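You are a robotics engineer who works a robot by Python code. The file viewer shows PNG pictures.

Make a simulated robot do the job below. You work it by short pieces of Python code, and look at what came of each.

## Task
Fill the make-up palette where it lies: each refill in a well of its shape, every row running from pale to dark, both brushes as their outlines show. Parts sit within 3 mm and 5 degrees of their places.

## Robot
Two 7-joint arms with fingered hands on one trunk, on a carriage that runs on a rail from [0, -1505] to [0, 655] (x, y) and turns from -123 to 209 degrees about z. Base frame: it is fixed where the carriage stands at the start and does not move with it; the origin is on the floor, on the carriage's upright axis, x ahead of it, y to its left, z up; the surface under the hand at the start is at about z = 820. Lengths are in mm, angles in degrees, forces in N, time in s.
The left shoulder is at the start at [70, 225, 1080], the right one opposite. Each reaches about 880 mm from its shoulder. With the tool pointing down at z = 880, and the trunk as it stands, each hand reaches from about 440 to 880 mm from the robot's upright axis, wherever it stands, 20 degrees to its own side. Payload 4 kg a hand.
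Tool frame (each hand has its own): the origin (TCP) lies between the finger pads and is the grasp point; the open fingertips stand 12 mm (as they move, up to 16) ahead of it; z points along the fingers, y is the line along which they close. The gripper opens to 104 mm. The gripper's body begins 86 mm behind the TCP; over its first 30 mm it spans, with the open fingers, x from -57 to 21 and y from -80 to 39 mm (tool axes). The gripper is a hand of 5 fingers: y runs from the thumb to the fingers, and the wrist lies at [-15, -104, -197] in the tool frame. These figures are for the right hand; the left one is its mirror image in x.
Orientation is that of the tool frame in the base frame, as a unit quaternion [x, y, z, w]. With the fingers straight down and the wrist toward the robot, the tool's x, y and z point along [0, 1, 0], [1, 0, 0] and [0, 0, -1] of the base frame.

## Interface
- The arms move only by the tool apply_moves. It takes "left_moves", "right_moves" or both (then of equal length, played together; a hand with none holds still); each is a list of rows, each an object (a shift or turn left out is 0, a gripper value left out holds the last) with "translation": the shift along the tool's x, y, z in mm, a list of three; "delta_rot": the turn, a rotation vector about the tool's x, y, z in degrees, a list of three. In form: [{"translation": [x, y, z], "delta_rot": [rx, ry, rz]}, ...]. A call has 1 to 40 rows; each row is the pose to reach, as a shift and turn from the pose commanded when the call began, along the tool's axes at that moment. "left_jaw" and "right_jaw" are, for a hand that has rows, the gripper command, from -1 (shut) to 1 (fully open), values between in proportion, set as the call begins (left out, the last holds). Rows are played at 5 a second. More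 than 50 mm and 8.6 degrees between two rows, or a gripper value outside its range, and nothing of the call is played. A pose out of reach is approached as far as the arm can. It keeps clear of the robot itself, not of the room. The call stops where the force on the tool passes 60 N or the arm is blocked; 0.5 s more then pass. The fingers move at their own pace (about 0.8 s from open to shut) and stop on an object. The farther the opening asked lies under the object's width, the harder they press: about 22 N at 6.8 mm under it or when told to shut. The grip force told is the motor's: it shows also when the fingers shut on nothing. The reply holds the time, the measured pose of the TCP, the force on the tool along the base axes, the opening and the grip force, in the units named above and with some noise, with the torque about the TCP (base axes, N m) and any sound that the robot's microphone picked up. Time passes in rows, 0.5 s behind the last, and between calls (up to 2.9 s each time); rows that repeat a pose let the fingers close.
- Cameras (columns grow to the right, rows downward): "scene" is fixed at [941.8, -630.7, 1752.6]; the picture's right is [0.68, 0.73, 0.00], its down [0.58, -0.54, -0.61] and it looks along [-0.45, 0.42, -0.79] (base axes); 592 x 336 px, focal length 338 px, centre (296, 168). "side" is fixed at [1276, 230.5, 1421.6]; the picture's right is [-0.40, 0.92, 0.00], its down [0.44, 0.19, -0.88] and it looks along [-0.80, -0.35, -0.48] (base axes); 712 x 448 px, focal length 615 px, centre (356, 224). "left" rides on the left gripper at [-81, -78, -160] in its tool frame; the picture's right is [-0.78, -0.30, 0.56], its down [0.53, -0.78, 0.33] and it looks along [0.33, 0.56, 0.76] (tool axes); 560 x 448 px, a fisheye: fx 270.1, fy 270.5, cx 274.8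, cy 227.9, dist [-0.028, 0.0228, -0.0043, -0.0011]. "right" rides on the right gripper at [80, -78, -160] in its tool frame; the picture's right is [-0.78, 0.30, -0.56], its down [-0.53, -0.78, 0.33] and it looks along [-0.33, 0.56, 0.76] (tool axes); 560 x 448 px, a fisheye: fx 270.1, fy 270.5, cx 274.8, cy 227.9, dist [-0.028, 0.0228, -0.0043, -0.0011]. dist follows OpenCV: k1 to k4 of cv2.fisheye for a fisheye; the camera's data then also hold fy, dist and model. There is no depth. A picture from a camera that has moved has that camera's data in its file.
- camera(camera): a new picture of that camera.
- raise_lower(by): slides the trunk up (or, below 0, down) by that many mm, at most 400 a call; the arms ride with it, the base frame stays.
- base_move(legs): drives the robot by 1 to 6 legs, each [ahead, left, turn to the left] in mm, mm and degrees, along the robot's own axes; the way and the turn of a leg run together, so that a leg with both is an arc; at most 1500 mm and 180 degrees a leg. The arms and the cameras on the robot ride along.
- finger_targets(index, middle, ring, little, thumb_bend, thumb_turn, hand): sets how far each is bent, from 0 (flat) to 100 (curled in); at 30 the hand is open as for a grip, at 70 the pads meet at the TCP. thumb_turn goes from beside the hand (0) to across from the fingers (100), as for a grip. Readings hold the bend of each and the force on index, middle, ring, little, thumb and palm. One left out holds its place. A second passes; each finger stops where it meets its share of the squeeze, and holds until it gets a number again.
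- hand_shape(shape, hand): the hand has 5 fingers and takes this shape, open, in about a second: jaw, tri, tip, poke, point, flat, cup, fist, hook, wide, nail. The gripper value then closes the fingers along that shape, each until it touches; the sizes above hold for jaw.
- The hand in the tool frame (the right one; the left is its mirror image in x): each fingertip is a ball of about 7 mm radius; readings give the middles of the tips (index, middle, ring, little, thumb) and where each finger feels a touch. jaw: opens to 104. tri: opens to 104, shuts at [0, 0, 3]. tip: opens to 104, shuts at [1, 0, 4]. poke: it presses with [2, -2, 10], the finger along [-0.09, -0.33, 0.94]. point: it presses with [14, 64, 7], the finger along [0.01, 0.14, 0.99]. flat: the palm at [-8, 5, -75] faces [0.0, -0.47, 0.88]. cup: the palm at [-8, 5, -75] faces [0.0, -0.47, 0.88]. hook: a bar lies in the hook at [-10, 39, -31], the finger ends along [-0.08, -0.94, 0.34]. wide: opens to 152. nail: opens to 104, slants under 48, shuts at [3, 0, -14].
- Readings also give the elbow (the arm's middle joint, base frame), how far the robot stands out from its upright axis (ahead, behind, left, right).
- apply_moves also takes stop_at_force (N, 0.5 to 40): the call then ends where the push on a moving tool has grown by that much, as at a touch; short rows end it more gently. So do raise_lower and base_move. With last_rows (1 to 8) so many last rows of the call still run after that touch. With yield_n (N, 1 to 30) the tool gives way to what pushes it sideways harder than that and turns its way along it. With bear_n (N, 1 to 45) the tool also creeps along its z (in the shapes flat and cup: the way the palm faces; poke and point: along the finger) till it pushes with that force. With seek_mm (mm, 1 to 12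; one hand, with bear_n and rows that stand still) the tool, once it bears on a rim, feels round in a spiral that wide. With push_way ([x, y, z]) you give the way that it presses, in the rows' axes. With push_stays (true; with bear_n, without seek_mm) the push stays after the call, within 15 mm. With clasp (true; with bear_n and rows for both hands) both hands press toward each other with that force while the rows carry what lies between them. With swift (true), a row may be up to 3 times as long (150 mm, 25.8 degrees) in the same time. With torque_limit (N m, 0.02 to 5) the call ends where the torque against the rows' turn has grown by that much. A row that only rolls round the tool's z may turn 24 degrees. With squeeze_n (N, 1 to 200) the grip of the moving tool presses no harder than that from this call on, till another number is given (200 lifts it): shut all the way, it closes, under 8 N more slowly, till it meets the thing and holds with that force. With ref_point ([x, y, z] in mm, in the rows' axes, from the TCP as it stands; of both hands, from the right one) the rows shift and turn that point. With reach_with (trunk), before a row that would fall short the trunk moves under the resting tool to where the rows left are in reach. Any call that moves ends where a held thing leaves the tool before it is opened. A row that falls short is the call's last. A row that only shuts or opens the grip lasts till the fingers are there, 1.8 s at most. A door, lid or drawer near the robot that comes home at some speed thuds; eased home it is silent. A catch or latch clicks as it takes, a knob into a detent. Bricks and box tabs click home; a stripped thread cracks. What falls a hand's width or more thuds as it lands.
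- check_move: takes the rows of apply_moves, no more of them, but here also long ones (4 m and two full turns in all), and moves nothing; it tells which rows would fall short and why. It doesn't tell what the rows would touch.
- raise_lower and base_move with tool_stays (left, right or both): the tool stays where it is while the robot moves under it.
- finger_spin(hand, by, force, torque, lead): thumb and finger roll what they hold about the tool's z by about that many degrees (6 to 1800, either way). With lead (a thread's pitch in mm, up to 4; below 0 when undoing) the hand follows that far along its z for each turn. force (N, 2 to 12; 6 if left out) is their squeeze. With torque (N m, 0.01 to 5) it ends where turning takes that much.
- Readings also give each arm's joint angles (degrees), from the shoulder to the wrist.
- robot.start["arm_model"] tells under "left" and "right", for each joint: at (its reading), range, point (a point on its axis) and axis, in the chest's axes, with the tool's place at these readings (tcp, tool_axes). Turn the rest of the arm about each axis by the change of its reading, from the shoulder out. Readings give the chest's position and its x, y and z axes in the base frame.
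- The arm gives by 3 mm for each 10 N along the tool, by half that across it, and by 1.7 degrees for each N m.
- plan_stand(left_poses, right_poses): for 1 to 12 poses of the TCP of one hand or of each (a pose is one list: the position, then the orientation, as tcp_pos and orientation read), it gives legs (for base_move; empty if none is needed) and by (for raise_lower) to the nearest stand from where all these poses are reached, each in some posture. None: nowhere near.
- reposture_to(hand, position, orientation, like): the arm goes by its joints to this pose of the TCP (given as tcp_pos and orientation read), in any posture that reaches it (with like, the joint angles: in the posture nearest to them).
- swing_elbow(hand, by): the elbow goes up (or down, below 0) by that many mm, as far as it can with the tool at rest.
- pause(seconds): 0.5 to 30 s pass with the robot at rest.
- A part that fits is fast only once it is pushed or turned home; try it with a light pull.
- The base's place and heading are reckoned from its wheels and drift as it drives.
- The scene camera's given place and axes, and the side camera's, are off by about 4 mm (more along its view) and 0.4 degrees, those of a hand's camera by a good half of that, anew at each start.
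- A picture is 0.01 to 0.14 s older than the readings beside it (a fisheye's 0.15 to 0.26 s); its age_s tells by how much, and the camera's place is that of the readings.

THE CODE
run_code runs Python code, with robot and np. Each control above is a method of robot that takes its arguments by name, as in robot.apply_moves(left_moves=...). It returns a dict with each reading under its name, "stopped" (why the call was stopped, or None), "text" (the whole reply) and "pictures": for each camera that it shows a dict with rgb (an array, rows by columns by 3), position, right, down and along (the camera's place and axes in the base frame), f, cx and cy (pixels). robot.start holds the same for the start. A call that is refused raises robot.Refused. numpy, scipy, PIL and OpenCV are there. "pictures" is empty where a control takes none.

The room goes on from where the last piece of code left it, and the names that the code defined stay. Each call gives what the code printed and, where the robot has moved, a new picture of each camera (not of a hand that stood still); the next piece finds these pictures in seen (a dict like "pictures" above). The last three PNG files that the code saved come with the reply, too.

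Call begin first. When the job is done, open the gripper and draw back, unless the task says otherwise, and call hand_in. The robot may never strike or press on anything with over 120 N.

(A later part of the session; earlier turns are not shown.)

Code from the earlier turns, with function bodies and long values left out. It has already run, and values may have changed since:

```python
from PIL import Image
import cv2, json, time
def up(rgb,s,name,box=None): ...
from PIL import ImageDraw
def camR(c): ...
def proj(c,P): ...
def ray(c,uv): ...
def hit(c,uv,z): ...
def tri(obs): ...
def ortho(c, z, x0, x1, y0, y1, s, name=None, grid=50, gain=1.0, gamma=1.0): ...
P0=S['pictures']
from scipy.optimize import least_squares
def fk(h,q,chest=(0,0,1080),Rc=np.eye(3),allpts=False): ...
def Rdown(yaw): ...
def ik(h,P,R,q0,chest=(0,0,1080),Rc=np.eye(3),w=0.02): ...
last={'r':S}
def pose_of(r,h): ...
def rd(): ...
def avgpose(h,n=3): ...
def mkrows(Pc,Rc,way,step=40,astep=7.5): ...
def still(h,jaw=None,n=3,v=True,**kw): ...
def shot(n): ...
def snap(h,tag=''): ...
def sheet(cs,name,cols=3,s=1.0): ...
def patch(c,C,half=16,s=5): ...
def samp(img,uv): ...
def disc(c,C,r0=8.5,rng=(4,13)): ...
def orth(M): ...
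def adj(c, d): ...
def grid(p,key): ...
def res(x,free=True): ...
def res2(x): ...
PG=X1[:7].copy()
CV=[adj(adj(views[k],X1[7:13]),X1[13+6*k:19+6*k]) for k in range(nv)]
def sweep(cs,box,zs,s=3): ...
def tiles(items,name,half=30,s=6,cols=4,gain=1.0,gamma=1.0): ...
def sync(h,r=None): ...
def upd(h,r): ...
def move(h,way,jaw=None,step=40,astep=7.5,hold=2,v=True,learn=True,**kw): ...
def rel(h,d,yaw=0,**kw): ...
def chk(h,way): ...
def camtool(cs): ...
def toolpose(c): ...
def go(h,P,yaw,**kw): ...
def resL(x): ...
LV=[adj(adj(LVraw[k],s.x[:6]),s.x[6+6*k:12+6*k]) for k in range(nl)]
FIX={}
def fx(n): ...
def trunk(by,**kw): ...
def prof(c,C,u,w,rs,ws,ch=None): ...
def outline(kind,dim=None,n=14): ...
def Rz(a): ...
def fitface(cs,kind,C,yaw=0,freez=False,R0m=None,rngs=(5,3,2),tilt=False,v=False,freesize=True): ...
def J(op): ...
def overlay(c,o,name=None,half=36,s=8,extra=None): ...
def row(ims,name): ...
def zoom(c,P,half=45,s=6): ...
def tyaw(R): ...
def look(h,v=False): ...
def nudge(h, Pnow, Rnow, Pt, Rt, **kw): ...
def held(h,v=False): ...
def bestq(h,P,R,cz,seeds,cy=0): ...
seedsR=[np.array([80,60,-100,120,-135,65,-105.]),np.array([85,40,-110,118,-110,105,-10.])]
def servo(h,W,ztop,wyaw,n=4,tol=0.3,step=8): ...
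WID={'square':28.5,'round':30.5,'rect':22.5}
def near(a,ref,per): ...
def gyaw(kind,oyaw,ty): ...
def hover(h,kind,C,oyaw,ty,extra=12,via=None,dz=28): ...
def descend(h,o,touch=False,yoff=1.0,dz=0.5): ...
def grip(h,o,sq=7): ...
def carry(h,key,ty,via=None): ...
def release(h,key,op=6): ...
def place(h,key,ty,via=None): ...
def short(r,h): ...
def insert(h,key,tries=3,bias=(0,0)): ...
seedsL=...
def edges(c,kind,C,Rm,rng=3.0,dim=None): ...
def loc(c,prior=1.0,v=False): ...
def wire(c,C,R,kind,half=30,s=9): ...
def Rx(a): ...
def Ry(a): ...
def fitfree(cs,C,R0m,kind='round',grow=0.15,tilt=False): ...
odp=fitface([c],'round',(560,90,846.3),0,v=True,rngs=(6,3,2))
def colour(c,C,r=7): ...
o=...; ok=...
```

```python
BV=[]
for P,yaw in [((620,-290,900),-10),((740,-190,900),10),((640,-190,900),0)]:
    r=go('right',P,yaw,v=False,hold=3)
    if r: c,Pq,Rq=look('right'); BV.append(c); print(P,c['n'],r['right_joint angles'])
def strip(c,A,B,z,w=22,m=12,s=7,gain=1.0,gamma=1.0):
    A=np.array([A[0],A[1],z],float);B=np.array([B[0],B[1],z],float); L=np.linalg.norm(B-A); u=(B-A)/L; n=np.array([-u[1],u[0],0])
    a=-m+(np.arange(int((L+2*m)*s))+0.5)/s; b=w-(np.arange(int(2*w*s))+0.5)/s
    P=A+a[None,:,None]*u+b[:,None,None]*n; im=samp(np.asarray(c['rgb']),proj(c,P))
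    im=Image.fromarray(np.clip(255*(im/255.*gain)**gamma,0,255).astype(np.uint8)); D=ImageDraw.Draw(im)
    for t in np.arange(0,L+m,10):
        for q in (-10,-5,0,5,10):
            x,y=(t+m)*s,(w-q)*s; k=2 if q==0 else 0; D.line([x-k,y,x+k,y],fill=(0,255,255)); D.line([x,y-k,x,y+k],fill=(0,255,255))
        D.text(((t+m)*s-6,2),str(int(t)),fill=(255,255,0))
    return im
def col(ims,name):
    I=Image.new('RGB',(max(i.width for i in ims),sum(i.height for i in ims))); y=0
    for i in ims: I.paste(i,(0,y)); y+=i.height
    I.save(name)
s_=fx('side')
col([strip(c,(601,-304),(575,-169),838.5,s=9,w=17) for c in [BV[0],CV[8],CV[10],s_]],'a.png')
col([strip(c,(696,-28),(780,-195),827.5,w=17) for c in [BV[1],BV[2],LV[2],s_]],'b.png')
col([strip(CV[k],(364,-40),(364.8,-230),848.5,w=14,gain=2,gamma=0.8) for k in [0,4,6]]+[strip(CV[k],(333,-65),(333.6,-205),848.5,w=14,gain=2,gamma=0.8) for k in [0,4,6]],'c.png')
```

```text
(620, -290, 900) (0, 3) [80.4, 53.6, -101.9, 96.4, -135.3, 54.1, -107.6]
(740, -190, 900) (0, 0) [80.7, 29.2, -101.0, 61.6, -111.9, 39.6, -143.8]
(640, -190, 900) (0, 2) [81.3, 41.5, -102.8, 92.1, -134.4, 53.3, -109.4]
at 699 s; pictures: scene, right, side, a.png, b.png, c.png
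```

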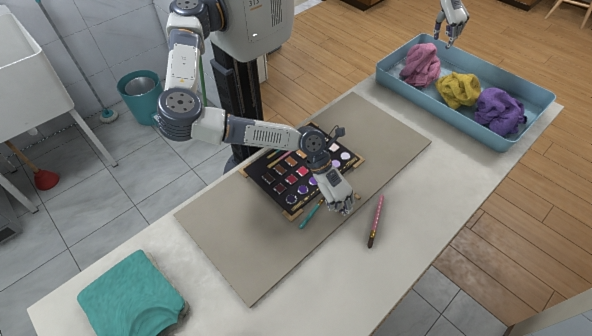

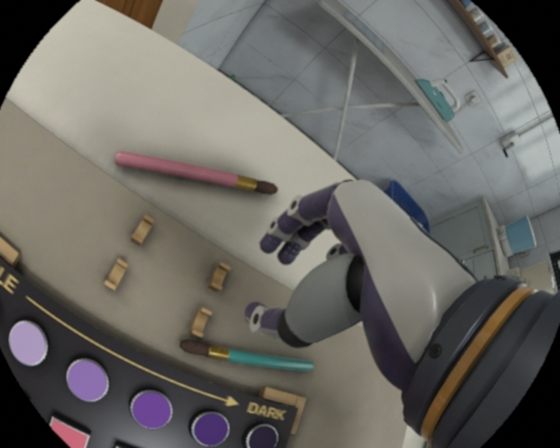

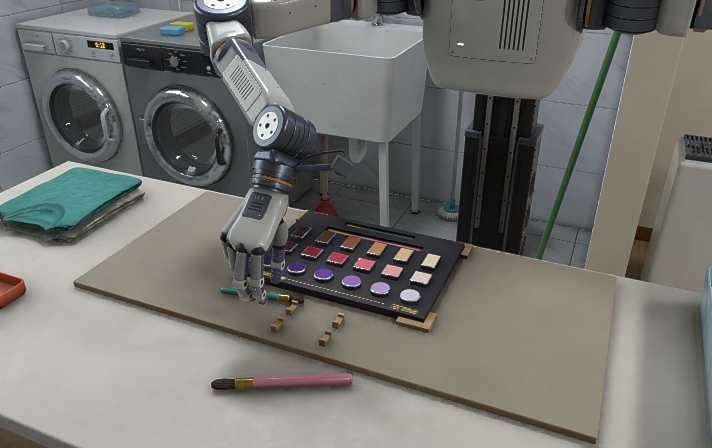

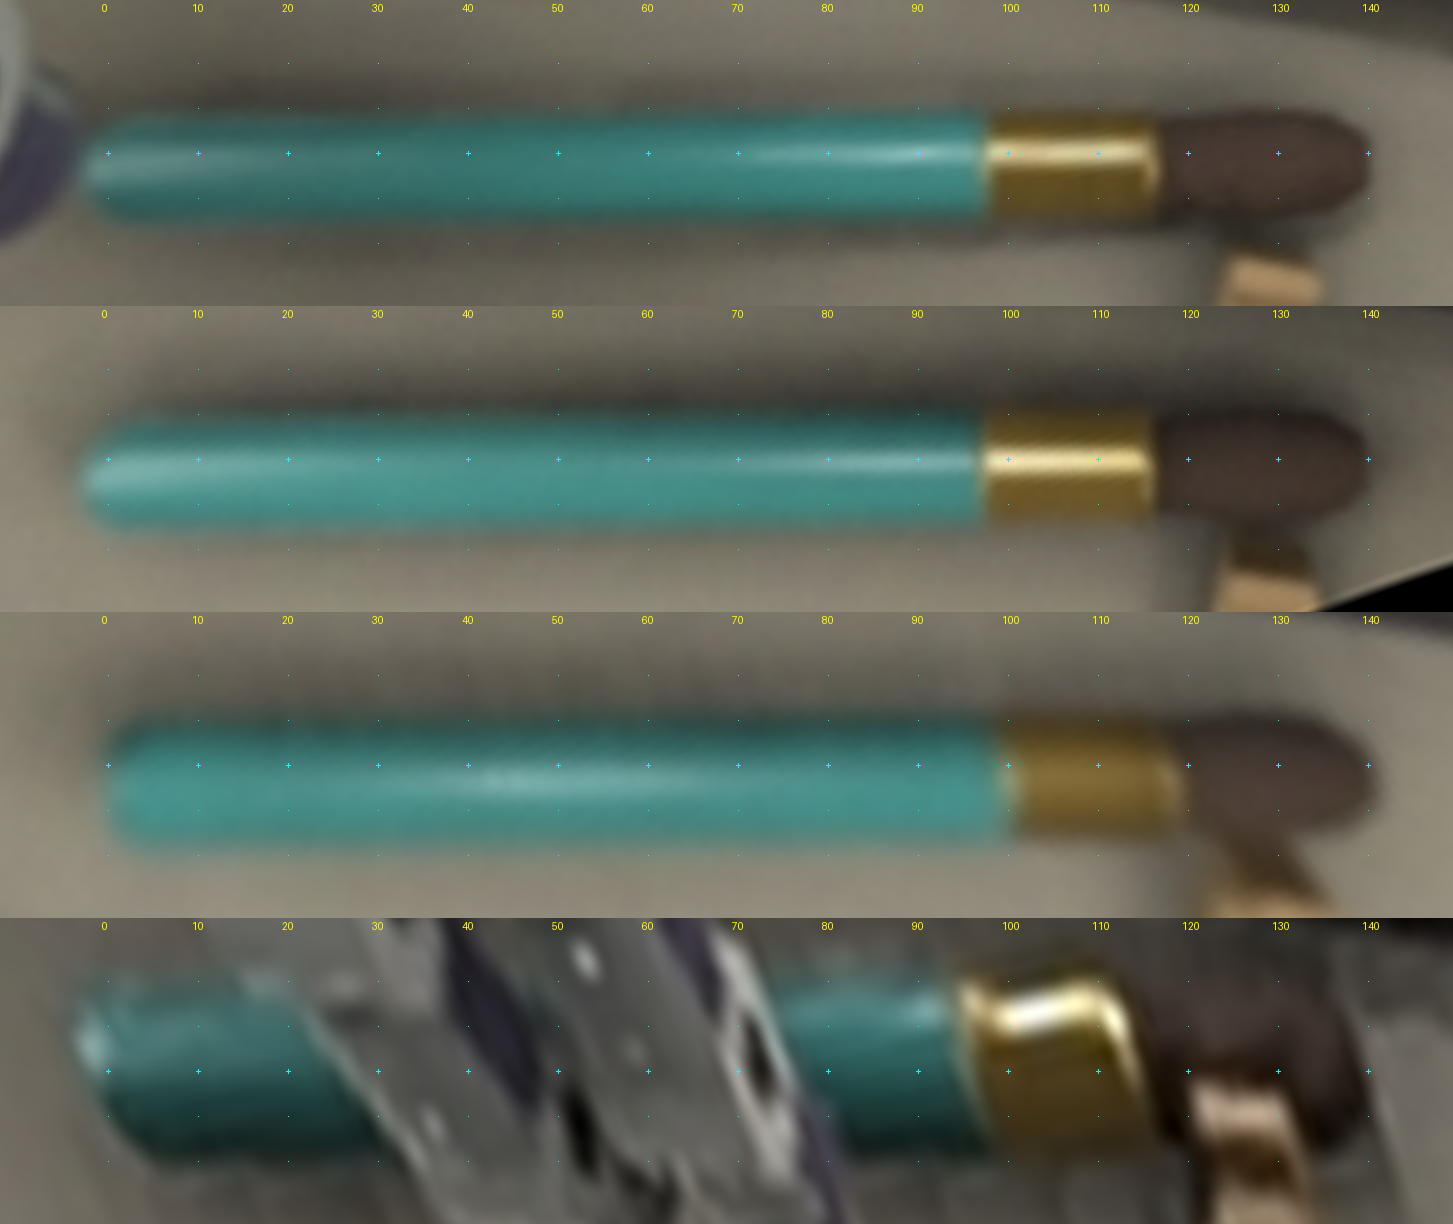

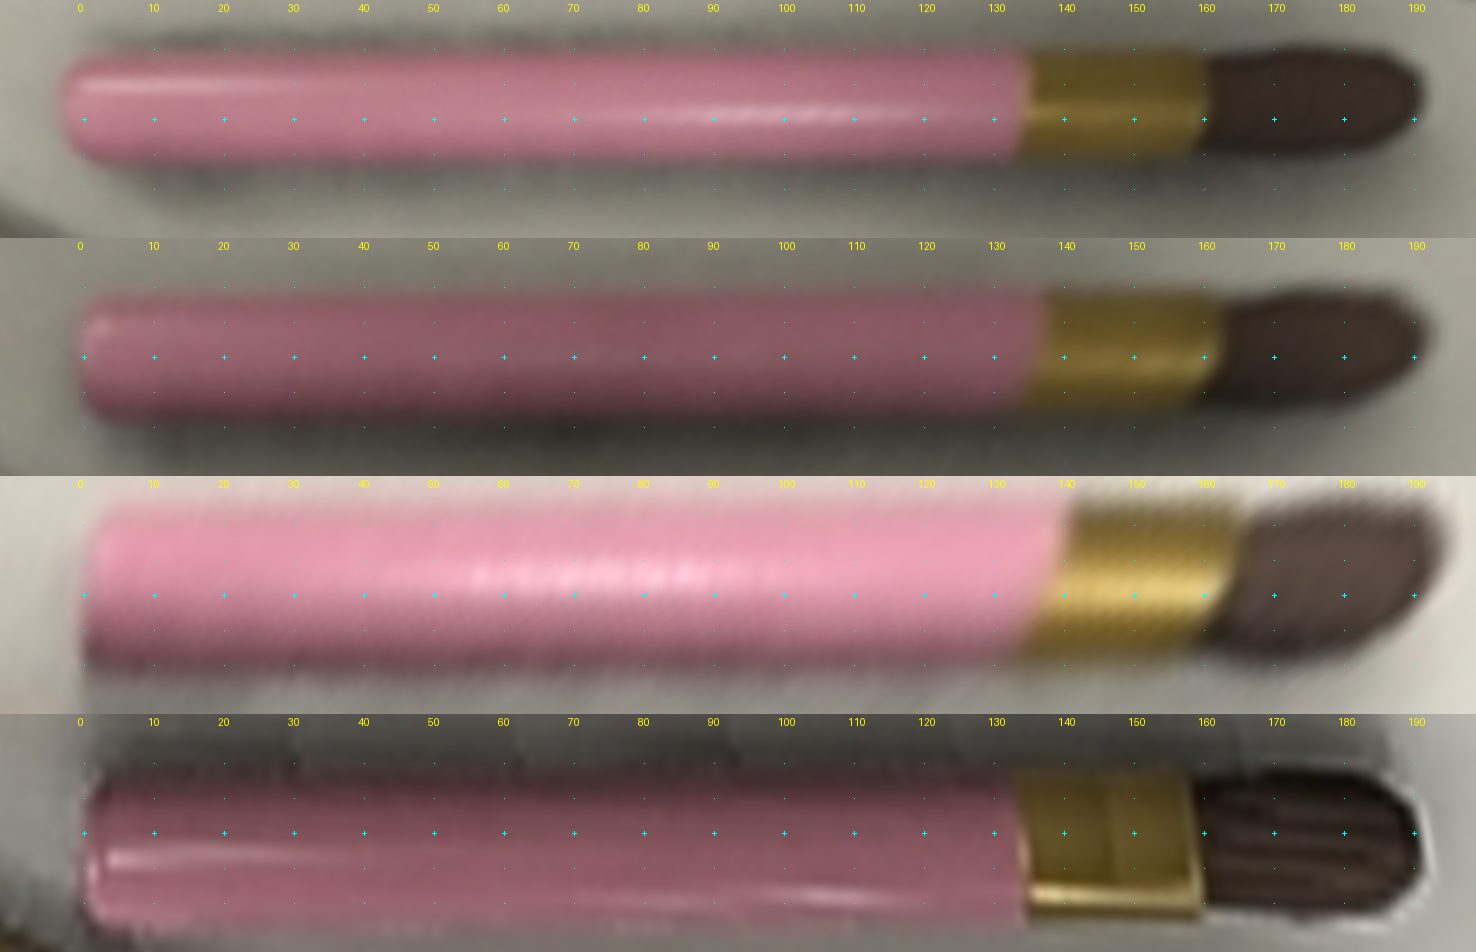

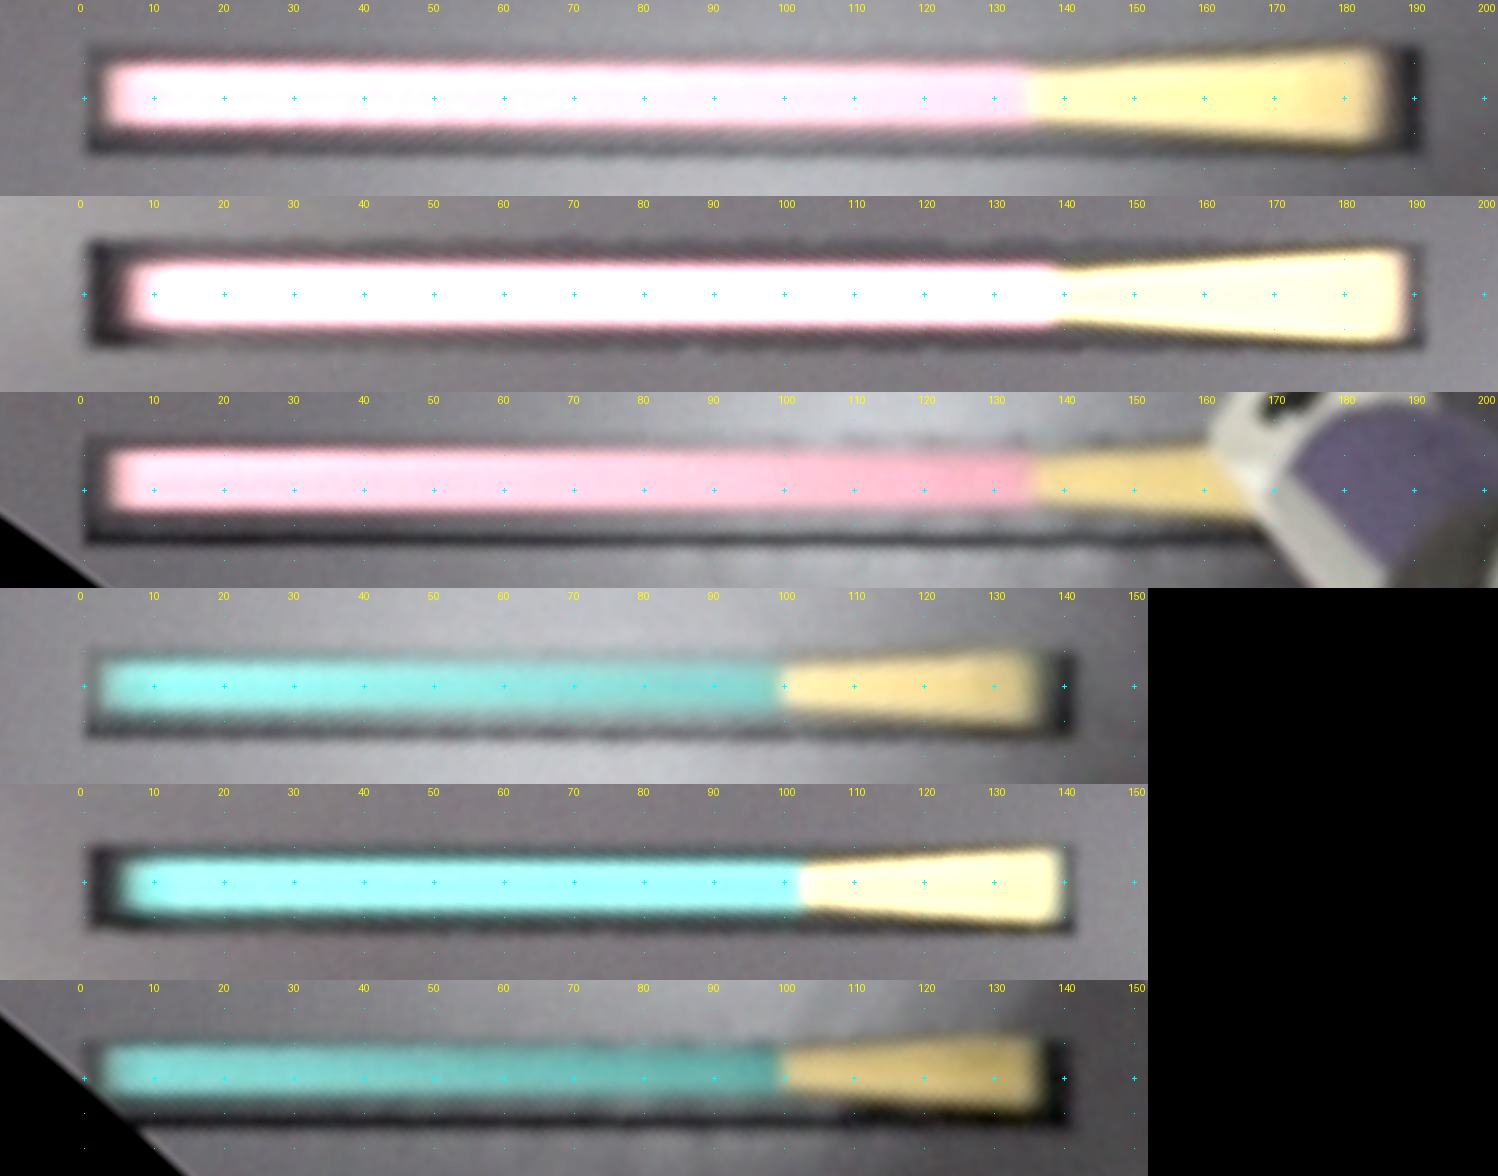

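```python
T={'pinkpick':((739,-111,832),26.7),'pinkput':((364.4,-135.8,860),0),'tealpick-169':((589,-237,844),-169),'tealpick11':((589,-237,844),11),'tealput0':((332.7,-135.8,860),0),'tealput180':((332.7,-135.8,860),180)}
sr=seedsR+[np.array([85,20,-110,80,-90,90,40.])]
t0=time.time()
for hh,sd,cys in [('right',sr,[0,-120,-240,200]),('left',seedsL[:1]+[np.array([30,20,-80,110,0,-100,80.])],[0,-200])]:
  for cy in cys:
    for cz in [1180,1250]:
        print(hh,cy,cz,{n:round(bestq(hh,np.array(P),Rdown(y),cz,sd,cy)[0]) for n,(P,y) in T.items()})
print(time.time()-t0)
```

```text
right 0 1180 {'pinkpick': 5, 'pinkput': -4, 'tealpick-169': 12, 'tealpick11': 33, 'tealput0': -24, 'tealput180': 32}
right 0 1250 {'pinkpick': 2, 'pinkput': 0, 'tealpick-169': 13, 'tealpick11': 24, 'tealput0': -2, 'tealput180': 35}
right -120 1180 {'pinkpick': 13, 'pinkput': 11, 'tealpick-169': 9, 'tealpick11': 29, 'tealput0': 7, 'tealput180': 29}
right -120 1250 {'pinkpick': 4, 'pinkput': 15, 'tealpick-169': -4, 'tealpick11': 21, 'tealput0': 14, 'tealput180': 31}
right -240 1180 {'pinkpick': -6, 'pinkput': 18, 'tealpick-169': -16, 'tealpick11': 30, 'tealput0': 16, 'tealput180': 22}
right -240 1250 {'pinkpick': -21, 'pinkput': 18, 'tealpick-169': -26, 'tealpick11': 23, 'tealput0': 16, 'tealput180': 21}
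right 200 1180 {'pinkpick': 22, 'pinkput': 3, 'tealpick-169': 7, 'tealpick11': 4, 'tealput0': -5, 'tealput180': 22}
right 200 1250 {'pinkpick': 25, 'pinkput': 7, 'tealpick-169': -9, 'tealpick11': 5, 'tealput0': -11, 'tealput180': 27}
left 0 1180 {'pinkpick': -25, 'pinkput': 13, 'tealpick-169': -81, 'tealpick11': -13, 'tealput0': 13, 'tealput180': -179}
left 0 1250 {'pinkpick': -38, 'pinkput': 16, 'tealpick-169': -90, 'tealpick11': -21, 'tealput0': 6, 'tealput180': -158}
left -200 1180 {'pinkpick': 32, 'pinkput': 5, 'tealpick-169': -17, 'tealpick11': 32, 'tealput0': 1, 'tealput180': -138}
left -200 1250 {'pinkpick': 27, 'pinkput': 12, 'tealpick-169': -28, 'tealpick11': 31, 'tealput0': 9, 'tealput180': -110}
29.08213448524475
at 699 s; pictures: none, as the robot has not moved
```

```python
BR={'teal':dict(L=140.,r=5.6,ring=29.0,A=12.),'pink':dict(L=190.,r=7.1,ring=39.5,A=16.)}
def bcol(v,name):
    s=v.sum(-1)+25
    return (v[...,1]+v[...,2]-2*v[...,0])/s if name=='teal' else (v[...,0]+0.4*v[...,2]-1.4*v[...,1])/s
def bfit(c,name,C,hd,v=False,pitch=0.0,it=2,use=('ring','end','tip')):
    B=BR[name]; C=np.array(C,float); img=np.asarray(c['rgb']).astype(np.float32); L=B['L']; r=B['r']
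    for k in range(it):
        t=np.radians(hd); pt=np.radians(pitch); u=np.array([np.cos(t)*np.cos(pt),np.sin(t)*np.cos(pt),np.sin(pt)]); n=np.array([-np.sin(t),np.cos(t),0])
        A=np.arange(-L/2+8,B['ring']-4,2.0); b=np.arange(-17,17,0.1)
        d=c['position']-C; ac=d@u; bc=d@n; D=np.linalg.norm(d-ac*u); Hh=np.sqrt(D*D-bc*bc); wexp=2*r*D/Hh
        P=C+A[:,None,None]*u+b[None,:,None]*n; f=cv2.GaussianBlur(bcol(samp(img,proj(c,P)),name),(0,0),sigmaX=2,sigmaY=0.5)
        pts=[]; thr0=0.22 if name=='teal' else 0.09
        for a,g in zip(A,f):
            m=np.percentile(g,85)
            if m<thr0: continue
            lo=np.percentile(g,15); I=np.where(g>(m+max(lo,-0.05))/2)[0]; runs=np.split(I,np.where(np.diff(I)>12)[0]+1); I=max(runs,key=len)
            w=b[I[-1]]-b[I[0]]
            if abs(w-wexp)<1.6 and I[0]>0 and I[-1]<len(b)-1: pts.append((a,(b[I[-1]]+b[I[0]])/2,w))
        # ferrule
        A2=np.arange(B['ring']+4,B['ring']+(15 if name=='teal' else 21),2.0); vv=samp(img,proj(c,C+A2[:,None,None]*u+b[None,:,None]*n)); f2=cv2.GaussianBlur((vv[...,0]+vv[...,1]-2*vv[...,2])/(vv.sum(-1)+25),(0,0),sigmaX=2,sigmaY=0.5)
        for a,g in zip(A2,f2):
            m=np.percentile(g,85); lo=np.percentile(g,15)
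            if m<0.25: continue
            I=np.where(g>(m+lo)/2)[0]; I=np.split(I,np.where(np.diff(I)>30)[0]+1); I=max(I,key=len); w=b[I[-1]]-b[I[0]]
            if abs(w-wexp)<1.6: pts.append((a,(b[I[-1]]+b[I[0]])/2,w))
        pts=np.array(pts)
        if len(pts)<5: print('bfit: few points',len(pts)); return None
        s=least_squares(lambda p:np.r_[(p[0]+p[1]*pts[:,0]-pts[:,1])/0.2,p[1]/0.05],[0,0],loss='soft_l1'); p=s.x
        C=C+n*p[0]; hd+=np.degrees(np.arctan(p[1]))
        t=np.radians(hd); u=np.array([np.cos(t)*np.cos(pt),np.sin(t)*np.cos(pt),np.sin(pt)]); n=np.array([-np.sin(t),np.cos(t),0])
        ax={}; bb=np.linspace(-1.5,1.5,7)
        def line(a0,w=8):
            a=np.arange(a0-w,a0+w,0.1); return a,samp(img,proj(c,C+a[:,None,None]*u+bb[None,:,None]*n)).mean(1)
        sm=lambda g,s=4:cv2.GaussianBlur(g[None].astype(np.float32),(0,0),s)[0]
        m=(B['ring']-ac)/D; a,vv=line(B['ring']+m*r); g=sm((vv[:,0]+vv[:,1]-2*vv[:,2])/(vv.sum(-1)+25))
        if g[-25:].mean()>0.2 and g[-25:].mean()-g[:25].mean()>0.2 and bcol(vv[:25],name).mean()>thr0: ax['ring']=a[np.argmin(abs(g-(g[-25:].mean()+g[:25].mean())/2))]-m*r-B['ring']
        m=(-L/2-ac)/D; ov=r*(np.sqrt(1+m*m)-1); a,vv=line(-L/2-ov); g=sm(bcol(vv,name))
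        if g[-25:].mean()>thr0 and g[:25].mean()<0.4*g[-25:].mean(): ax['end']=a[np.argmax(np.gradient(g))]+ov+L/2
        m=(L/2-ac)/D; ov=np.sqrt(B['A']**2+(r*m)**2)-B['A']; a,vv=line(L/2+ov); g=sm(vv.mean(1)); g2=sm((vv[:,0]-vv[:,2])/(vv.sum(-1)+25))
        if g2[:25].mean()>0.06 and g[:25].mean()<85:
            if g[-25:].mean()-g[:25].mean()>25: ax['tip']=a[np.argmax(np.gradient(g))]-ov-L/2
            elif g2[:25].mean()-g2[-25:].mean()>0.05: ax['tip']=a[np.argmin(np.gradient(g2))]-ov-L/2
        vals=[ax[q] for q in use if q in ax]; da=np.median(vals) if vals else 0
        C=C+u*da; ax={q:round(float(w-da),1) for q,w in ax.items()}
    o=dict(C=C,hd=hd,n=len(pts),span=(pts[:,0].min(),pts[:,0].max()),ax=ax,dia=np.median(pts[:,2])*Hh/D,u=u,name=name)
    if v: print(name,C,'hd %.1f'%hd,'n',o['n'],'span',np.array(o['span']),ax,'dia %.1f'%o['dia'])
    return o
s0=adj(P0['side'],FIX['side'])
for c in [BV[0],BV[2],CV[1],CV[5],CV[6],CV[7],CV[8],CV[9],CV[10],LV[2],s0]: bfit(c,'teal',(589,-236,838.7),101,v=True)
for c in [BV[1],BV[2],CV[0],CV[2],CV[3],CV[5],LV[2],LV[3],s0]: bfit(c,'pink',(740,-112,828),-63.3,v=True)
```

```text
teal [ 589.54 -236.2   838.7 ] hd 101.2 n 50 span [-62.  43.] {'ring': 0.0, 'end': -1.1, 'tip': 1.5} dia 11.4
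teal [ 589.33 -235.48  838.7 ] hd 101.3 n 40 span [-42.  43.] {'ring': -0.9, 'tip': 0.9} dia 11.4
teal [ 589.38 -235.72  838.7 ] hd 101.5 n 46 span [-54.  43.] {'ring': -0.6, 'tip': 0.6} dia 11.2
teal [ 589.44 -235.86  838.7 ] hd 101.5 n 49 span [-62.  43.] {'ring': -1.2, 'tip': 1.2} dia 11.2
teal [ 589.1 -236.8  838.7] hd 101.4 n 50 span [-62.  43.] {'ring': 0.0, 'end': -0.9, 'tip': 1.9} dia 11.7
teal [ 588.71 -235.85  838.7 ] hd 101.5 n 39 span [-40.  43.] {'ring': -1.2, 'tip': 1.2} dia 12.0
teal [ 589.12 -236.79  838.7 ] hd 101.5 n 50 span [-62.  43.] {'ring': 0.0, 'end': -0.4, 'tip': 1.7} dia 11.6
teal [ 589.24 -236.57  838.7 ] hd 101.4 n 50 span [-62.  43.] {'ring': 0.0, 'end': -0.5, 'tip': 1.3} dia 11.6
teal [ 589.25 -234.83  838.7 ] hd 101.4 n 50 span [-62.  43.] {'ring': -0.9, 'end': 0.0, 'tip': 0.3} dia 11.3
teal [ 589.48 -235.8   838.7 ] hd 101.5 n 50 span [-62.  43.] {'ring': -1.2, 'tip': 1.2} dia 11.4
teal [ 587.36 -235.91  838.7 ] hd 101.7 n 43 span [-62.  22.] {'ring': -0.8, 'end': 0.5, 'tip': 0.0} dia 11.2
pink [ 739.38 -110.52  828.  ] hd -63.0 n 71 span [-87.   59.5] {'ring': 0.0, 'end': -1.2, 'tip': 2.6} dia 15.2
pink [ 738.21 -112.12  828.  ] hd -62.9 n 71 span [-87.   59.5] {'ring': -0.4, 'end': 0.0, 'tip': 1.6} dia 14.7
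pink [ 739.08 -112.58  828.  ] hd -62.8 n 63 span [-87.   51.5] {'ring': 0.0, 'end': -0.4, 'tip': 1.7} dia 14.5
pink [ 739.56 -113.23  828.  ] hd -63.0 n 51 span [-81.  29.] {'ring': -1.2, 'end': 0.0, 'tip': 0.2} dia 13.4
pink [ 739.66 -113.18  828.  ] hd -62.9 n 67 span [-87.   57.5] {'end': -0.4, 'tip': 0.4} dia 14.5
pink [ 738.79 -113.17  828.  ] hd -62.9 n 62 span [-87.  35.] {'ring': -0.5, 'end': 0.0, 'tip': 1.3} dia 14.6
pink [ 739.42 -113.08  828.  ] hd -62.9 n 62 span [-87.  35.] {'ring': -1.1, 'end': 0.0, 'tip': 0.8} dia 13.8
pink [ 738.72 -112.42  828.  ] hd -63.0 n 70 span [-87.   59.5] {'ring': -0.5, 'end': 0.0, 'tip': 2.0} dia 14.6
pink [ 737.05 -112.92  828.  ] hd -62.6 n 55 span [-87.  35.] {'ring': 0.0, 'end': -0.7, 'tip': 1.5} dia 14.4
at 699 s; pictures: none, as the robot has not moved
```

```python
BR['teal'].update(L=141.5,ring=28.3,r=5.7); BR['pink'].update(L=191.6,ring=38.7,r=7.2)
h='right'; Ct=np.array([589.3,-236.1,838.7]); Rt=Rdown(11.4)
turn=[((560,-260,905),Rdown(-40)),((500,-280,905),Rdown(-100)),((440,-240,905),Rdown(-150)),((380,-170,905),Rdown(-179.8)),((332.7,-135.8,895),Rdown(-179.8))]
print(chk(h,[((589,-236,890),Rt),((589,-236,845),Rt),((589,-236,900),Rt)]+turn+[((332.7,-135.8,858),Rdown(-179.8))]))
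move(h,[((589.3,-236.1,895),Rt)],jaw=J(21),hold=2,v=False)
move(h,[((589.3,-236.1,864),Rt)],step=12,hold=3,v=False)
c,Pq,Rq=look(h); ob=bfit(c,'teal',Ct,101.4,v=True); print(Rq.T@(ob['C']-Pq),c['n'])
nudge(h,Pq,Rq,[ob['C'][0],ob['C'][1],849],Rdown(ob['hd']-90),step=4,stop_at_force=2)
c,Pq,Rq=look(h); ob=bfit(c,'teal',Ct,101.4,v=True); print(Rq.T@(ob['C']-Pq),c['n'])
r=nudge(h,Pq,Rq,[ob['C'][0],ob['C'][1],841],Rdown(ob['hd']-90),step=0.7,hold=0,stop_at_force=2)
c,Pq,Rq=look(h); ob=bfit(c,'teal',Ct,101.4,v=True); print(Pq,Rq.T@(ob['C']-Pq),c['n'],r['right_fingertips'])
row([zoom(c,ob['C'],70,4),zoom(fx('side'),ob['C'],50,5.6)],'a.png')
```

```text
every row is in reach
teal [ 589.55 -235.85  838.7 ] hd 101.6 n 19 span [-0.75 42.3 ] {'ring': -0.1, 'tip': 0.1} dia 11.2
[-1.92 -1.15 25.35] (0, 6)
right t 703.4 stop: None pos [589.4, -237.5, 850.2] F [-0.4, 0.1, 0.1] [0.2, -0.11, -0.3] open 21.5 grip 0.1 ff [0.1, 0.1, 0.0, 0.1, 0.0, 0.1]
teal [ 590.02 -235.65  838.7 ] hd 102.1 n 30 span [-22.75  42.3 ] {'ring': 0.0, 'tip': 0.0} dia 11.1
[ 0.13  0.93 11.15] (0, 6)
right t 706.2 stop: stopped in row 12 (right hand): the force on the tool changed by as mu pos [589.0, -236.5, 843.6] F [1.1, -0.8, -1.0] None open 21.6 grip 0.0 ff [0.1, 0.2, 0.0, 0.0, 0.1, 0.0]
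teal [ 589.99 -235.65  838.7 ] hd 102.1 n 30 span [-22.75  42.3 ] {'ring': 0.0, 'tip': 0.0} dia 11.2
[ 589.89 -236.05  844.27] [0.36 0.22 5.57] (0, 6) [[8.8, 18.5, 3.2], [-8.3, 18.7, 3.9], [-25.0, -6.9, -55.0], [-36.2, -7.9, -61.4], [-0.7, -19.2, 2.7]]
at 706 s; pictures: scene, right, side, a.png
```

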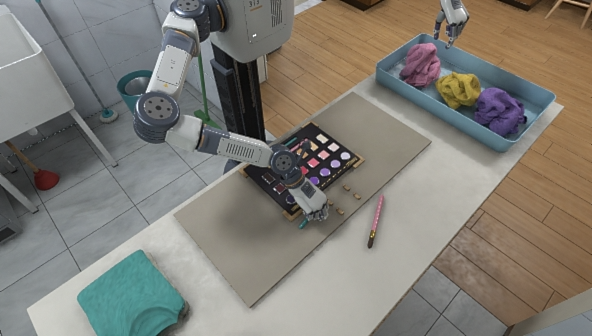

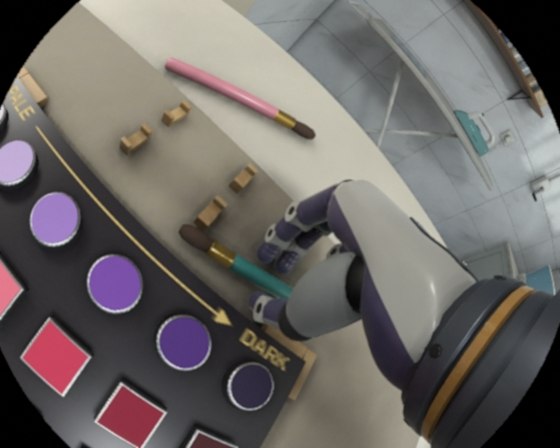

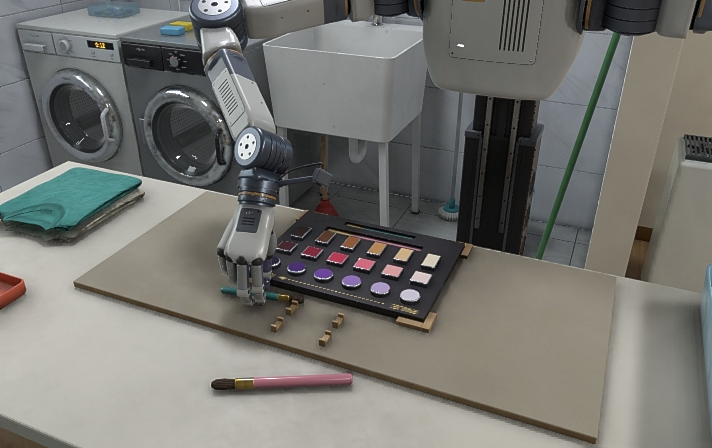

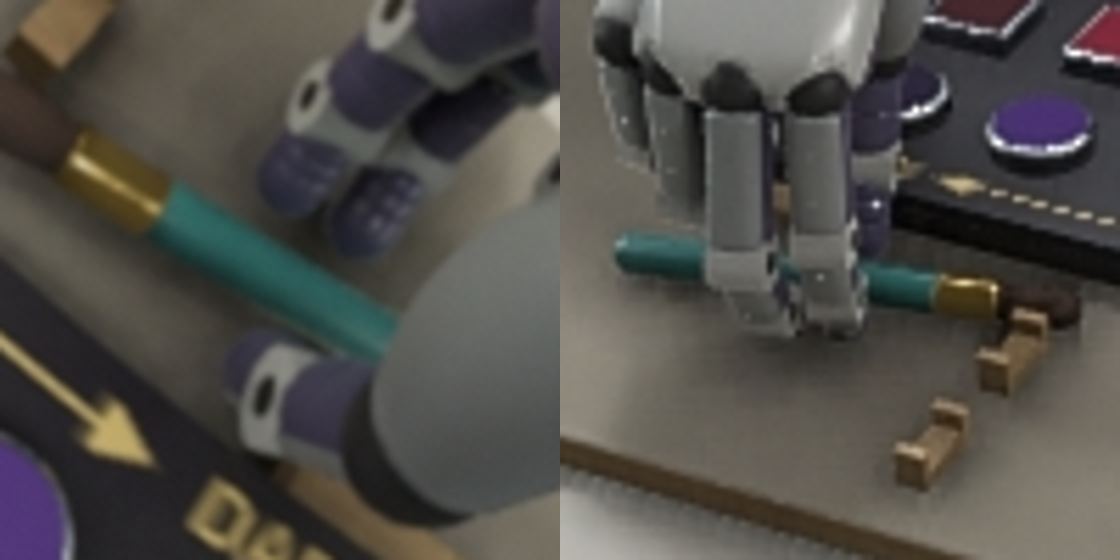

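```python
r=still(h,-1,n=8,squeeze_n=6); print(r['right_fingertips'])
c,Pq,Rq=look(h); ob=bfit(c,'teal',Ct,101.4,v=True); print(Pq,Rq.T@(ob['C']-Pq)); binh=Rq.T@(ob['C']-Pq)
ims=[zoom(c,ob['C'],70,4)]
r=rel(h,(0,0,12),step=3,hold=3)
c,Pq,Rq=look(h); ob=bfit(c,'teal',Pq+Rq@binh,101.4,v=True); print(Pq,Rq.T@(ob['C']-Pq),r['right_fingertips'])
s_=fx('side'); bfit(s_,'teal',Pq+Rq@binh,101.4,v=True)
row(ims+[zoom(c,ob['C'],70,4),zoom(s_,ob['C'],50,5.6)],'a.png')
```

```text
right t 708.2 stop: None pos [588.6, -236.4, 844.1] F [0.0, -0.4, 3.0] [-0.2, 0.0, 2.03] open 4.8 grip 6.6 ff [2.5, 4.5, 0.0, 0.1, 7.8, 0.1]
[[7.9, 9.8, 4.1], [-8.8, 10.3, 3.8], [-24.7, -6.8, -63.2], [-35.6, -6.3, -69.3], [0.2, -12.0, 4.5]]
teal [ 589.8  -235.64  838.7 ] hd 102.9 n 17 span [ 3.25 42.3 ] {'ring': 0.0, 'tip': 0.0} dia 11.4
[ 589.27 -235.82  844.87] [0.06 0.59 6.17]
right t 709.7 stop: None pos [589.9, -235.6, 856.4] F [0.7, 0.1, 0.4] [0.08, -0.1, -0.22] open 4.8 grip 5.7 ff [2.8, 3.3, 0.1, 0.0, 6.3, 0.0]
teal [ 589.37 -236.27  850.01] hd 100.6 n 17 span [ 3.25 42.3 ] {'ring': 0.1, 'tip': -0.1} dia 11.1
[ 588.98 -236.67  856.18] [0.26 0.45 6.17] [[7.9, 9.8, 4.1], [-8.8, 10.3, 3.8], [-25.0, -5.1, -65.2], [-36.9, -6.3, -71.3], [0.2, -12.0, 4.5]]
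teal [ 587.1  -236.42  850.01] hd 98.7 n 13 span [-62.75  21.25] {'ring': 0.0, 'end': 0.6, 'tip': 0.0} dia 11.2
at 710 s; pictures: scene, right, side, a.png
```

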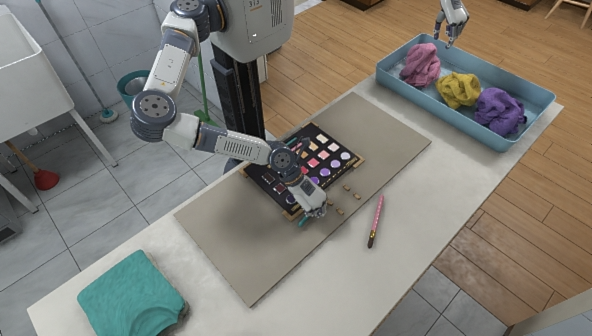

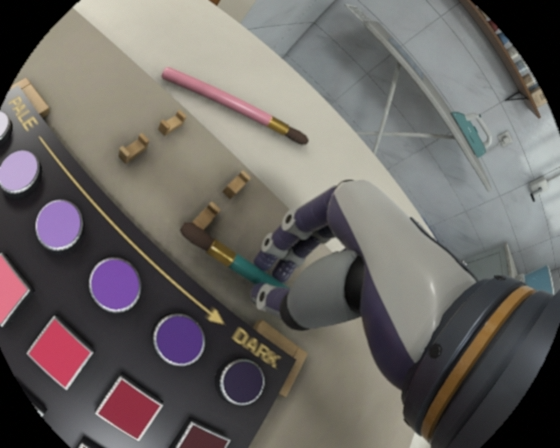

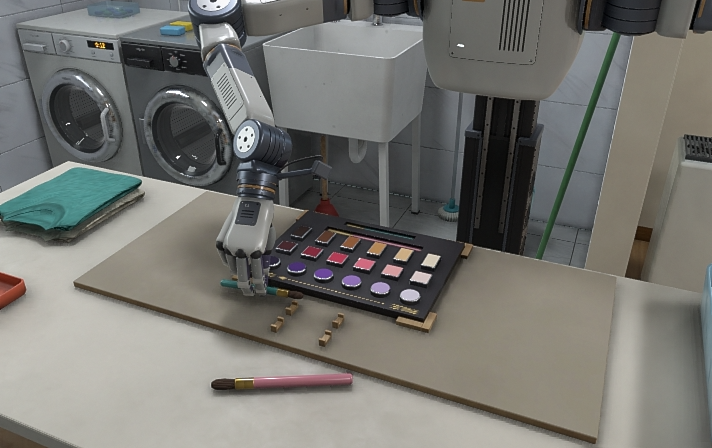

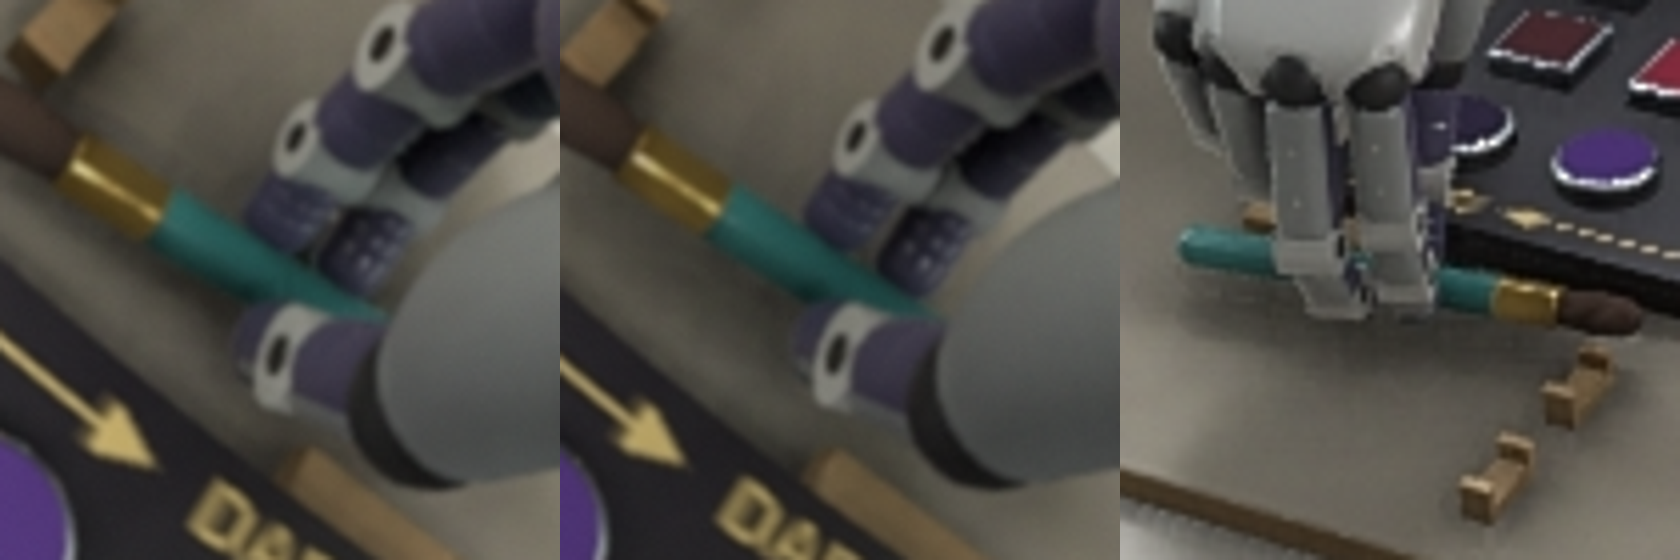

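```python
for i in range(3):
    r=robot.pause(seconds=2); last['r']=r
    r=rel(h,(0,0,3 if i%2==0 else -3),hold=1,v=False)
    c,Pq,Rq=look(h); ob=bfit(c,'teal',Pq+Rq@binh,101,v=False); print(r['right_opening'],r['right_finger forces'],r['right_fingertips'][0],r['right_fingertips'][1],r['right_fingertips'][4],Rq.T@(ob['C']-Pq),ob['hd']-tyaw(Rq))
print([k for k in r.keys()]); print(r['text'])
```

```text
4.4 [2.5, 4.2, 0.0, 0.0, 6.9, 0.0] [7.9, 9.8, 4.1] [-9.4, 8.8, 3.4] [0.2, -12.0, 4.5] [0.37 0.19 6.17] 88.42485301219655
4.4 [2.5, 4.1, 0.0, 0.0, 6.8, 0.0] [7.9, 9.8, 4.1] [-9.4, 8.8, 3.4] [0.2, -12.0, 4.5] [0.32 0.24 6.17] 88.42235555519667
4.4 [2.5, 4.1, 0.0, 0.1, 6.7, 0.1] [7.9, 9.8, 4.1] [-9.4, 8.8, 3.4] [0.2, -12.0, 4.5] [0.32 0.29 6.17] 88.61571287533859
['stopped', 'text', 'time_s', 'left_tcp_pos', 'left_orientation', 'left_ft_force', 'left_torque', 'left_opening', 'left_grasp_force', 'left_shape', 'left_bend', 'left_finger forces', 'left_fingertips', 'left_joint angles', 'left_elbow', 'right_tcp_pos', 'right_orientation', 'right_ft_force', 'right_torque', 'right_opening', 'right_grasp_force', 'right_shape', 'right_bend', 'right_finger forces', 'right_fingertips', 'right_touch', 'right_joint angles', 'right_elbow', "right joints allow a turn about the tool's z of", 'trunk travel left (down, up)', 'robot x, y, heading', 'stands out', 'chest position', 'chest axes', 'pictures']
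time_s: 717.3
left_tcp_pos: [518.1, 441.3, 1091.0]
left_orientation: [0.82, 0.573, -0.001, -0.002]
left_ft_force: [-0.7, 0.2, -0.6]
left_torque: [0.01, -0.01, -0.01]
left_opening: 45.1
left_grasp_force: 0.0
left_shape: tip
left_bend: [53.0, 93.0, 95.0, 96.0, 52.0, 100.0]
left_finger forces: [0.1, 0.1, 0.0, 0.1, 0.1, 0.0]
left_fingertips: [[-1.1, 29.1, 4.3], [8.2, -3.6, -47.3], [24.5, -7.3, -55.9], [36.4, -8.9, -62.1], [-0.3, -30.7, 3.8]]
left_joint angles: [82.0, 85.4, -73.6, 102.2, 93.4, -61.6, -3.6]
left_elbow: [116.7, 561.7, 1239.3]
right_tcp_pos: [589.7, -236.2, 858.6]
right_orientation: [0.63, 0.776, 0.002, -0.003]
right_ft_force: [0.0, 0.2, -0.5]
right_torque: [-0.01, -0.02, -0.04]
right_opening: 4.4
right_grasp_force: 6.1
right_shape: tri
right_bend: [67.0, 68.0, 100.0, 100.0, 68.0, 100.0]
right_finger forces: [2.5, 4.1, 0.0, 0.1, 6.7, 0.1]
right_fingertips: [[7.9, 9.8, 4.1], [-9.4, 8.8, 3.4], [-25.4, -3.6, -65.3], [-36.9, -6.3, -71.3], [0.2, -12.0, 4.5]]
right_touch: [[7.5, 5.3, 5.7], [-9.2, 3.7, 4.8], -, -, [0.5, -4.8, 4.6]]
right_joint angles: [79.1, 52.0, -107.8, 98.0, -136.1, 39.6, -119.9]
right_elbow: [291.8, -479.8, 1194.4]
right joints allow a turn about the tool's z of: [330.0, -20.0]
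trunk travel left (down, up): [-737.0, 203.0]
robot x, y, heading: [-1.3, -0.9, -0.3]
stands out: [642.0, 228.0, 875.0, 1725.0]
chest position: [1.6, 0.1, 1241.3]
chest axes: [[1.0, 0.0, 0.0], [0.0, 1.0, 0.0], [0.0, 0.0, 1.0]]
at 717 s; pictures: scene, side
```

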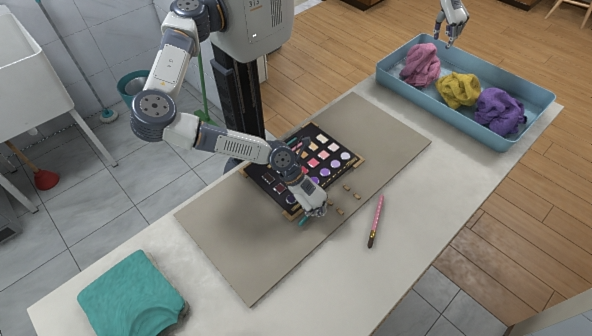

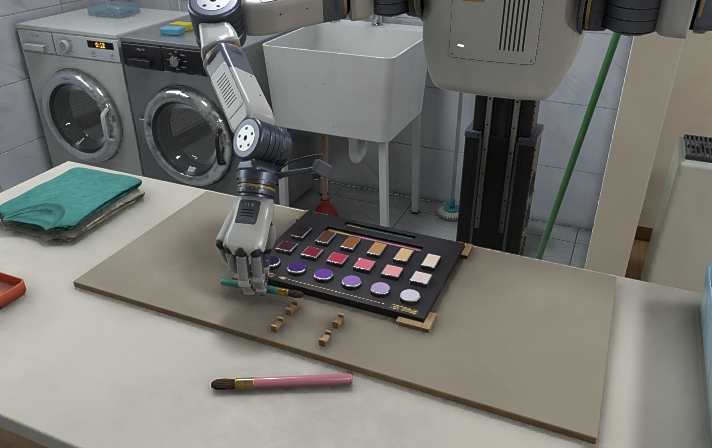

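```python
SLOT={'teal':np.array([332.7,-135.8,848.5]),'pink':np.array([364.4,-135.8,848.5])}; SHD=-90+PG[3]
HB=dict(name='teal',inh=np.array([0.3,0.25,6.1]),dh=88.5)
def bheld(v=True):
    c,Pq,Rq=look(h); ob=bfit(c,HB['name'],Pq+Rq@HB['inh'],tyaw(Rq)+HB['dh'])
    HB['inh']=Rq.T@(ob['C']-Pq); HB['dh']=ob['hd']-tyaw(Rq); ob.update(c=c,P=Pq,Rt=Rq)
    if v: print(' brush',ob['C'],'hd %.1f'%ob['hd'],'inh',HB['inh'],'dh %.1f'%HB['dh'],ob['n'],ob['ax'],'marks',c['n'])
    return ob
turn=[((589,-236,890),Rdown(11.4)),((560,-260,892),Rdown(-40)),((500,-280,892),Rdown(-100)),((440,-240,892),Rdown(-150)),((380,-170,892),Rdown(-178.3)),((332.9,-135.5,885),Rdown(-178.3))]
t=chk(h,turn+[((332.9,-135.5,858),Rdown(-178.3))]); print(t); assert t.startswith('every')
for w in turn:
    r=move(h,[w],step=15,astep=4,hold=1,v=False); print(r['right_opening'],r['right_finger forces'],r['right_joint angles'],r['stopped'])
    assert r['right_finger forces'][4]>3 and not r['stopped']
r=rd(); ob=bheld()
```

```text
right hand would fall short: row 5, 6, 7 (row 5: joint 3, 7 at its end (1 is at the shoulder); short by 33.0 mm and 120.0 degrees; another posture of the arm reaches the last pose; with reach_with the robot looks for a place from which the rows are in reach)
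Traceback (most recent call last):
  File "code80", line 10, in <module>
    t=chk(h,turn+[((332.9,-135.5,858),Rdown(-178.3))]); print(t); assert t.startswith('every')
                                                                         ~~~~~~~~~~~~^^^^^^^^^
AssertionError
at 717 s; pictures: scene, side
```

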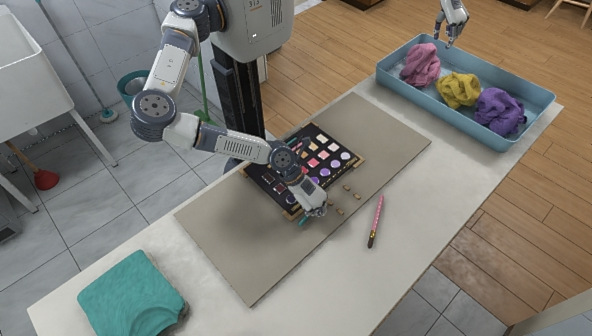

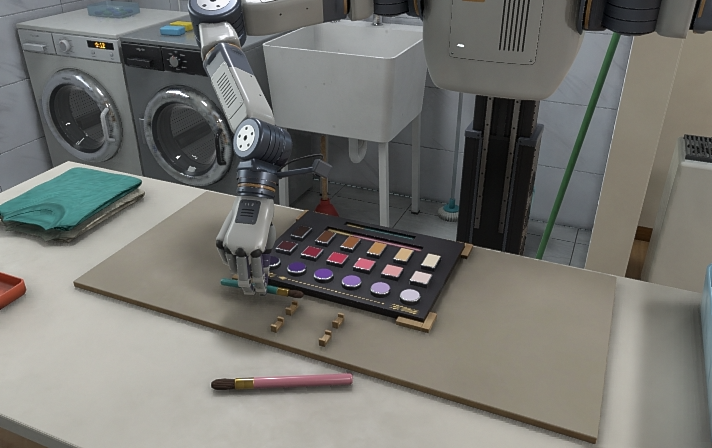

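```python
for i,w in enumerate(turn):
    if i==2:
        t=chk(h,turn[2:]+[((332.9,-135.5,858),Rdown(-178.3))]); print(t); assert t.startswith('every')
    r=move(h,[w],step=15,astep=4,hold=1,v=False); print(r['right_opening'],r['right_finger forces'],r['right_joint angles'],r['stopped'])
    assert r['right_finger forces'][4]>3 and not r['stopped']
r=rd(); ob=bheld()
```

```text
4.4 [2.5, 4.1, 0.0, 0.0, 6.8, 0.0] [82.5, 53.5, -107.0, 101.3, -133.1, 43.1, -121.5] None
4.4 [2.5, 4.1, 0.0, 0.1, 6.8, 0.0] [77.7, 47.8, -101.1, 106.2, -140.6, 83.1, -71.2] None
every row is in reach
4.4 [2.5, 3.9, 0.0, 0.0, 6.7, 0.0] [79.6, 40.3, -102.7, 98.0, -113.1, 107.0, -19.5] None
4.4 [2.4, 4.0, 0.1, 0.1, 6.7, 0.0] [84.4, 37.3, -108.8, 93.6, -79.5, 101.5, 26.5] None
4.4 [2.5, 4.0, 0.1, 0.0, 6.7, 0.1] [80.3, 38.4, -104.2, 101.7, -69.1, 89.9, 59.0] None
4.4 [2.5, 4.0, 0.0, 0.0, 6.5, 0.0] [79.0, 36.1, -105.9, 109.2, -70.6, 84.3, 67.5] None
 brush [ 332.33 -138.99  877.65] hd -88.6 inh [0.85 0.06 6.1 ] dh 89.5 14 {'ring': 0.3, 'tip': -0.3} marks (0, 7)
at 732 s; pictures: scene, right, side
```

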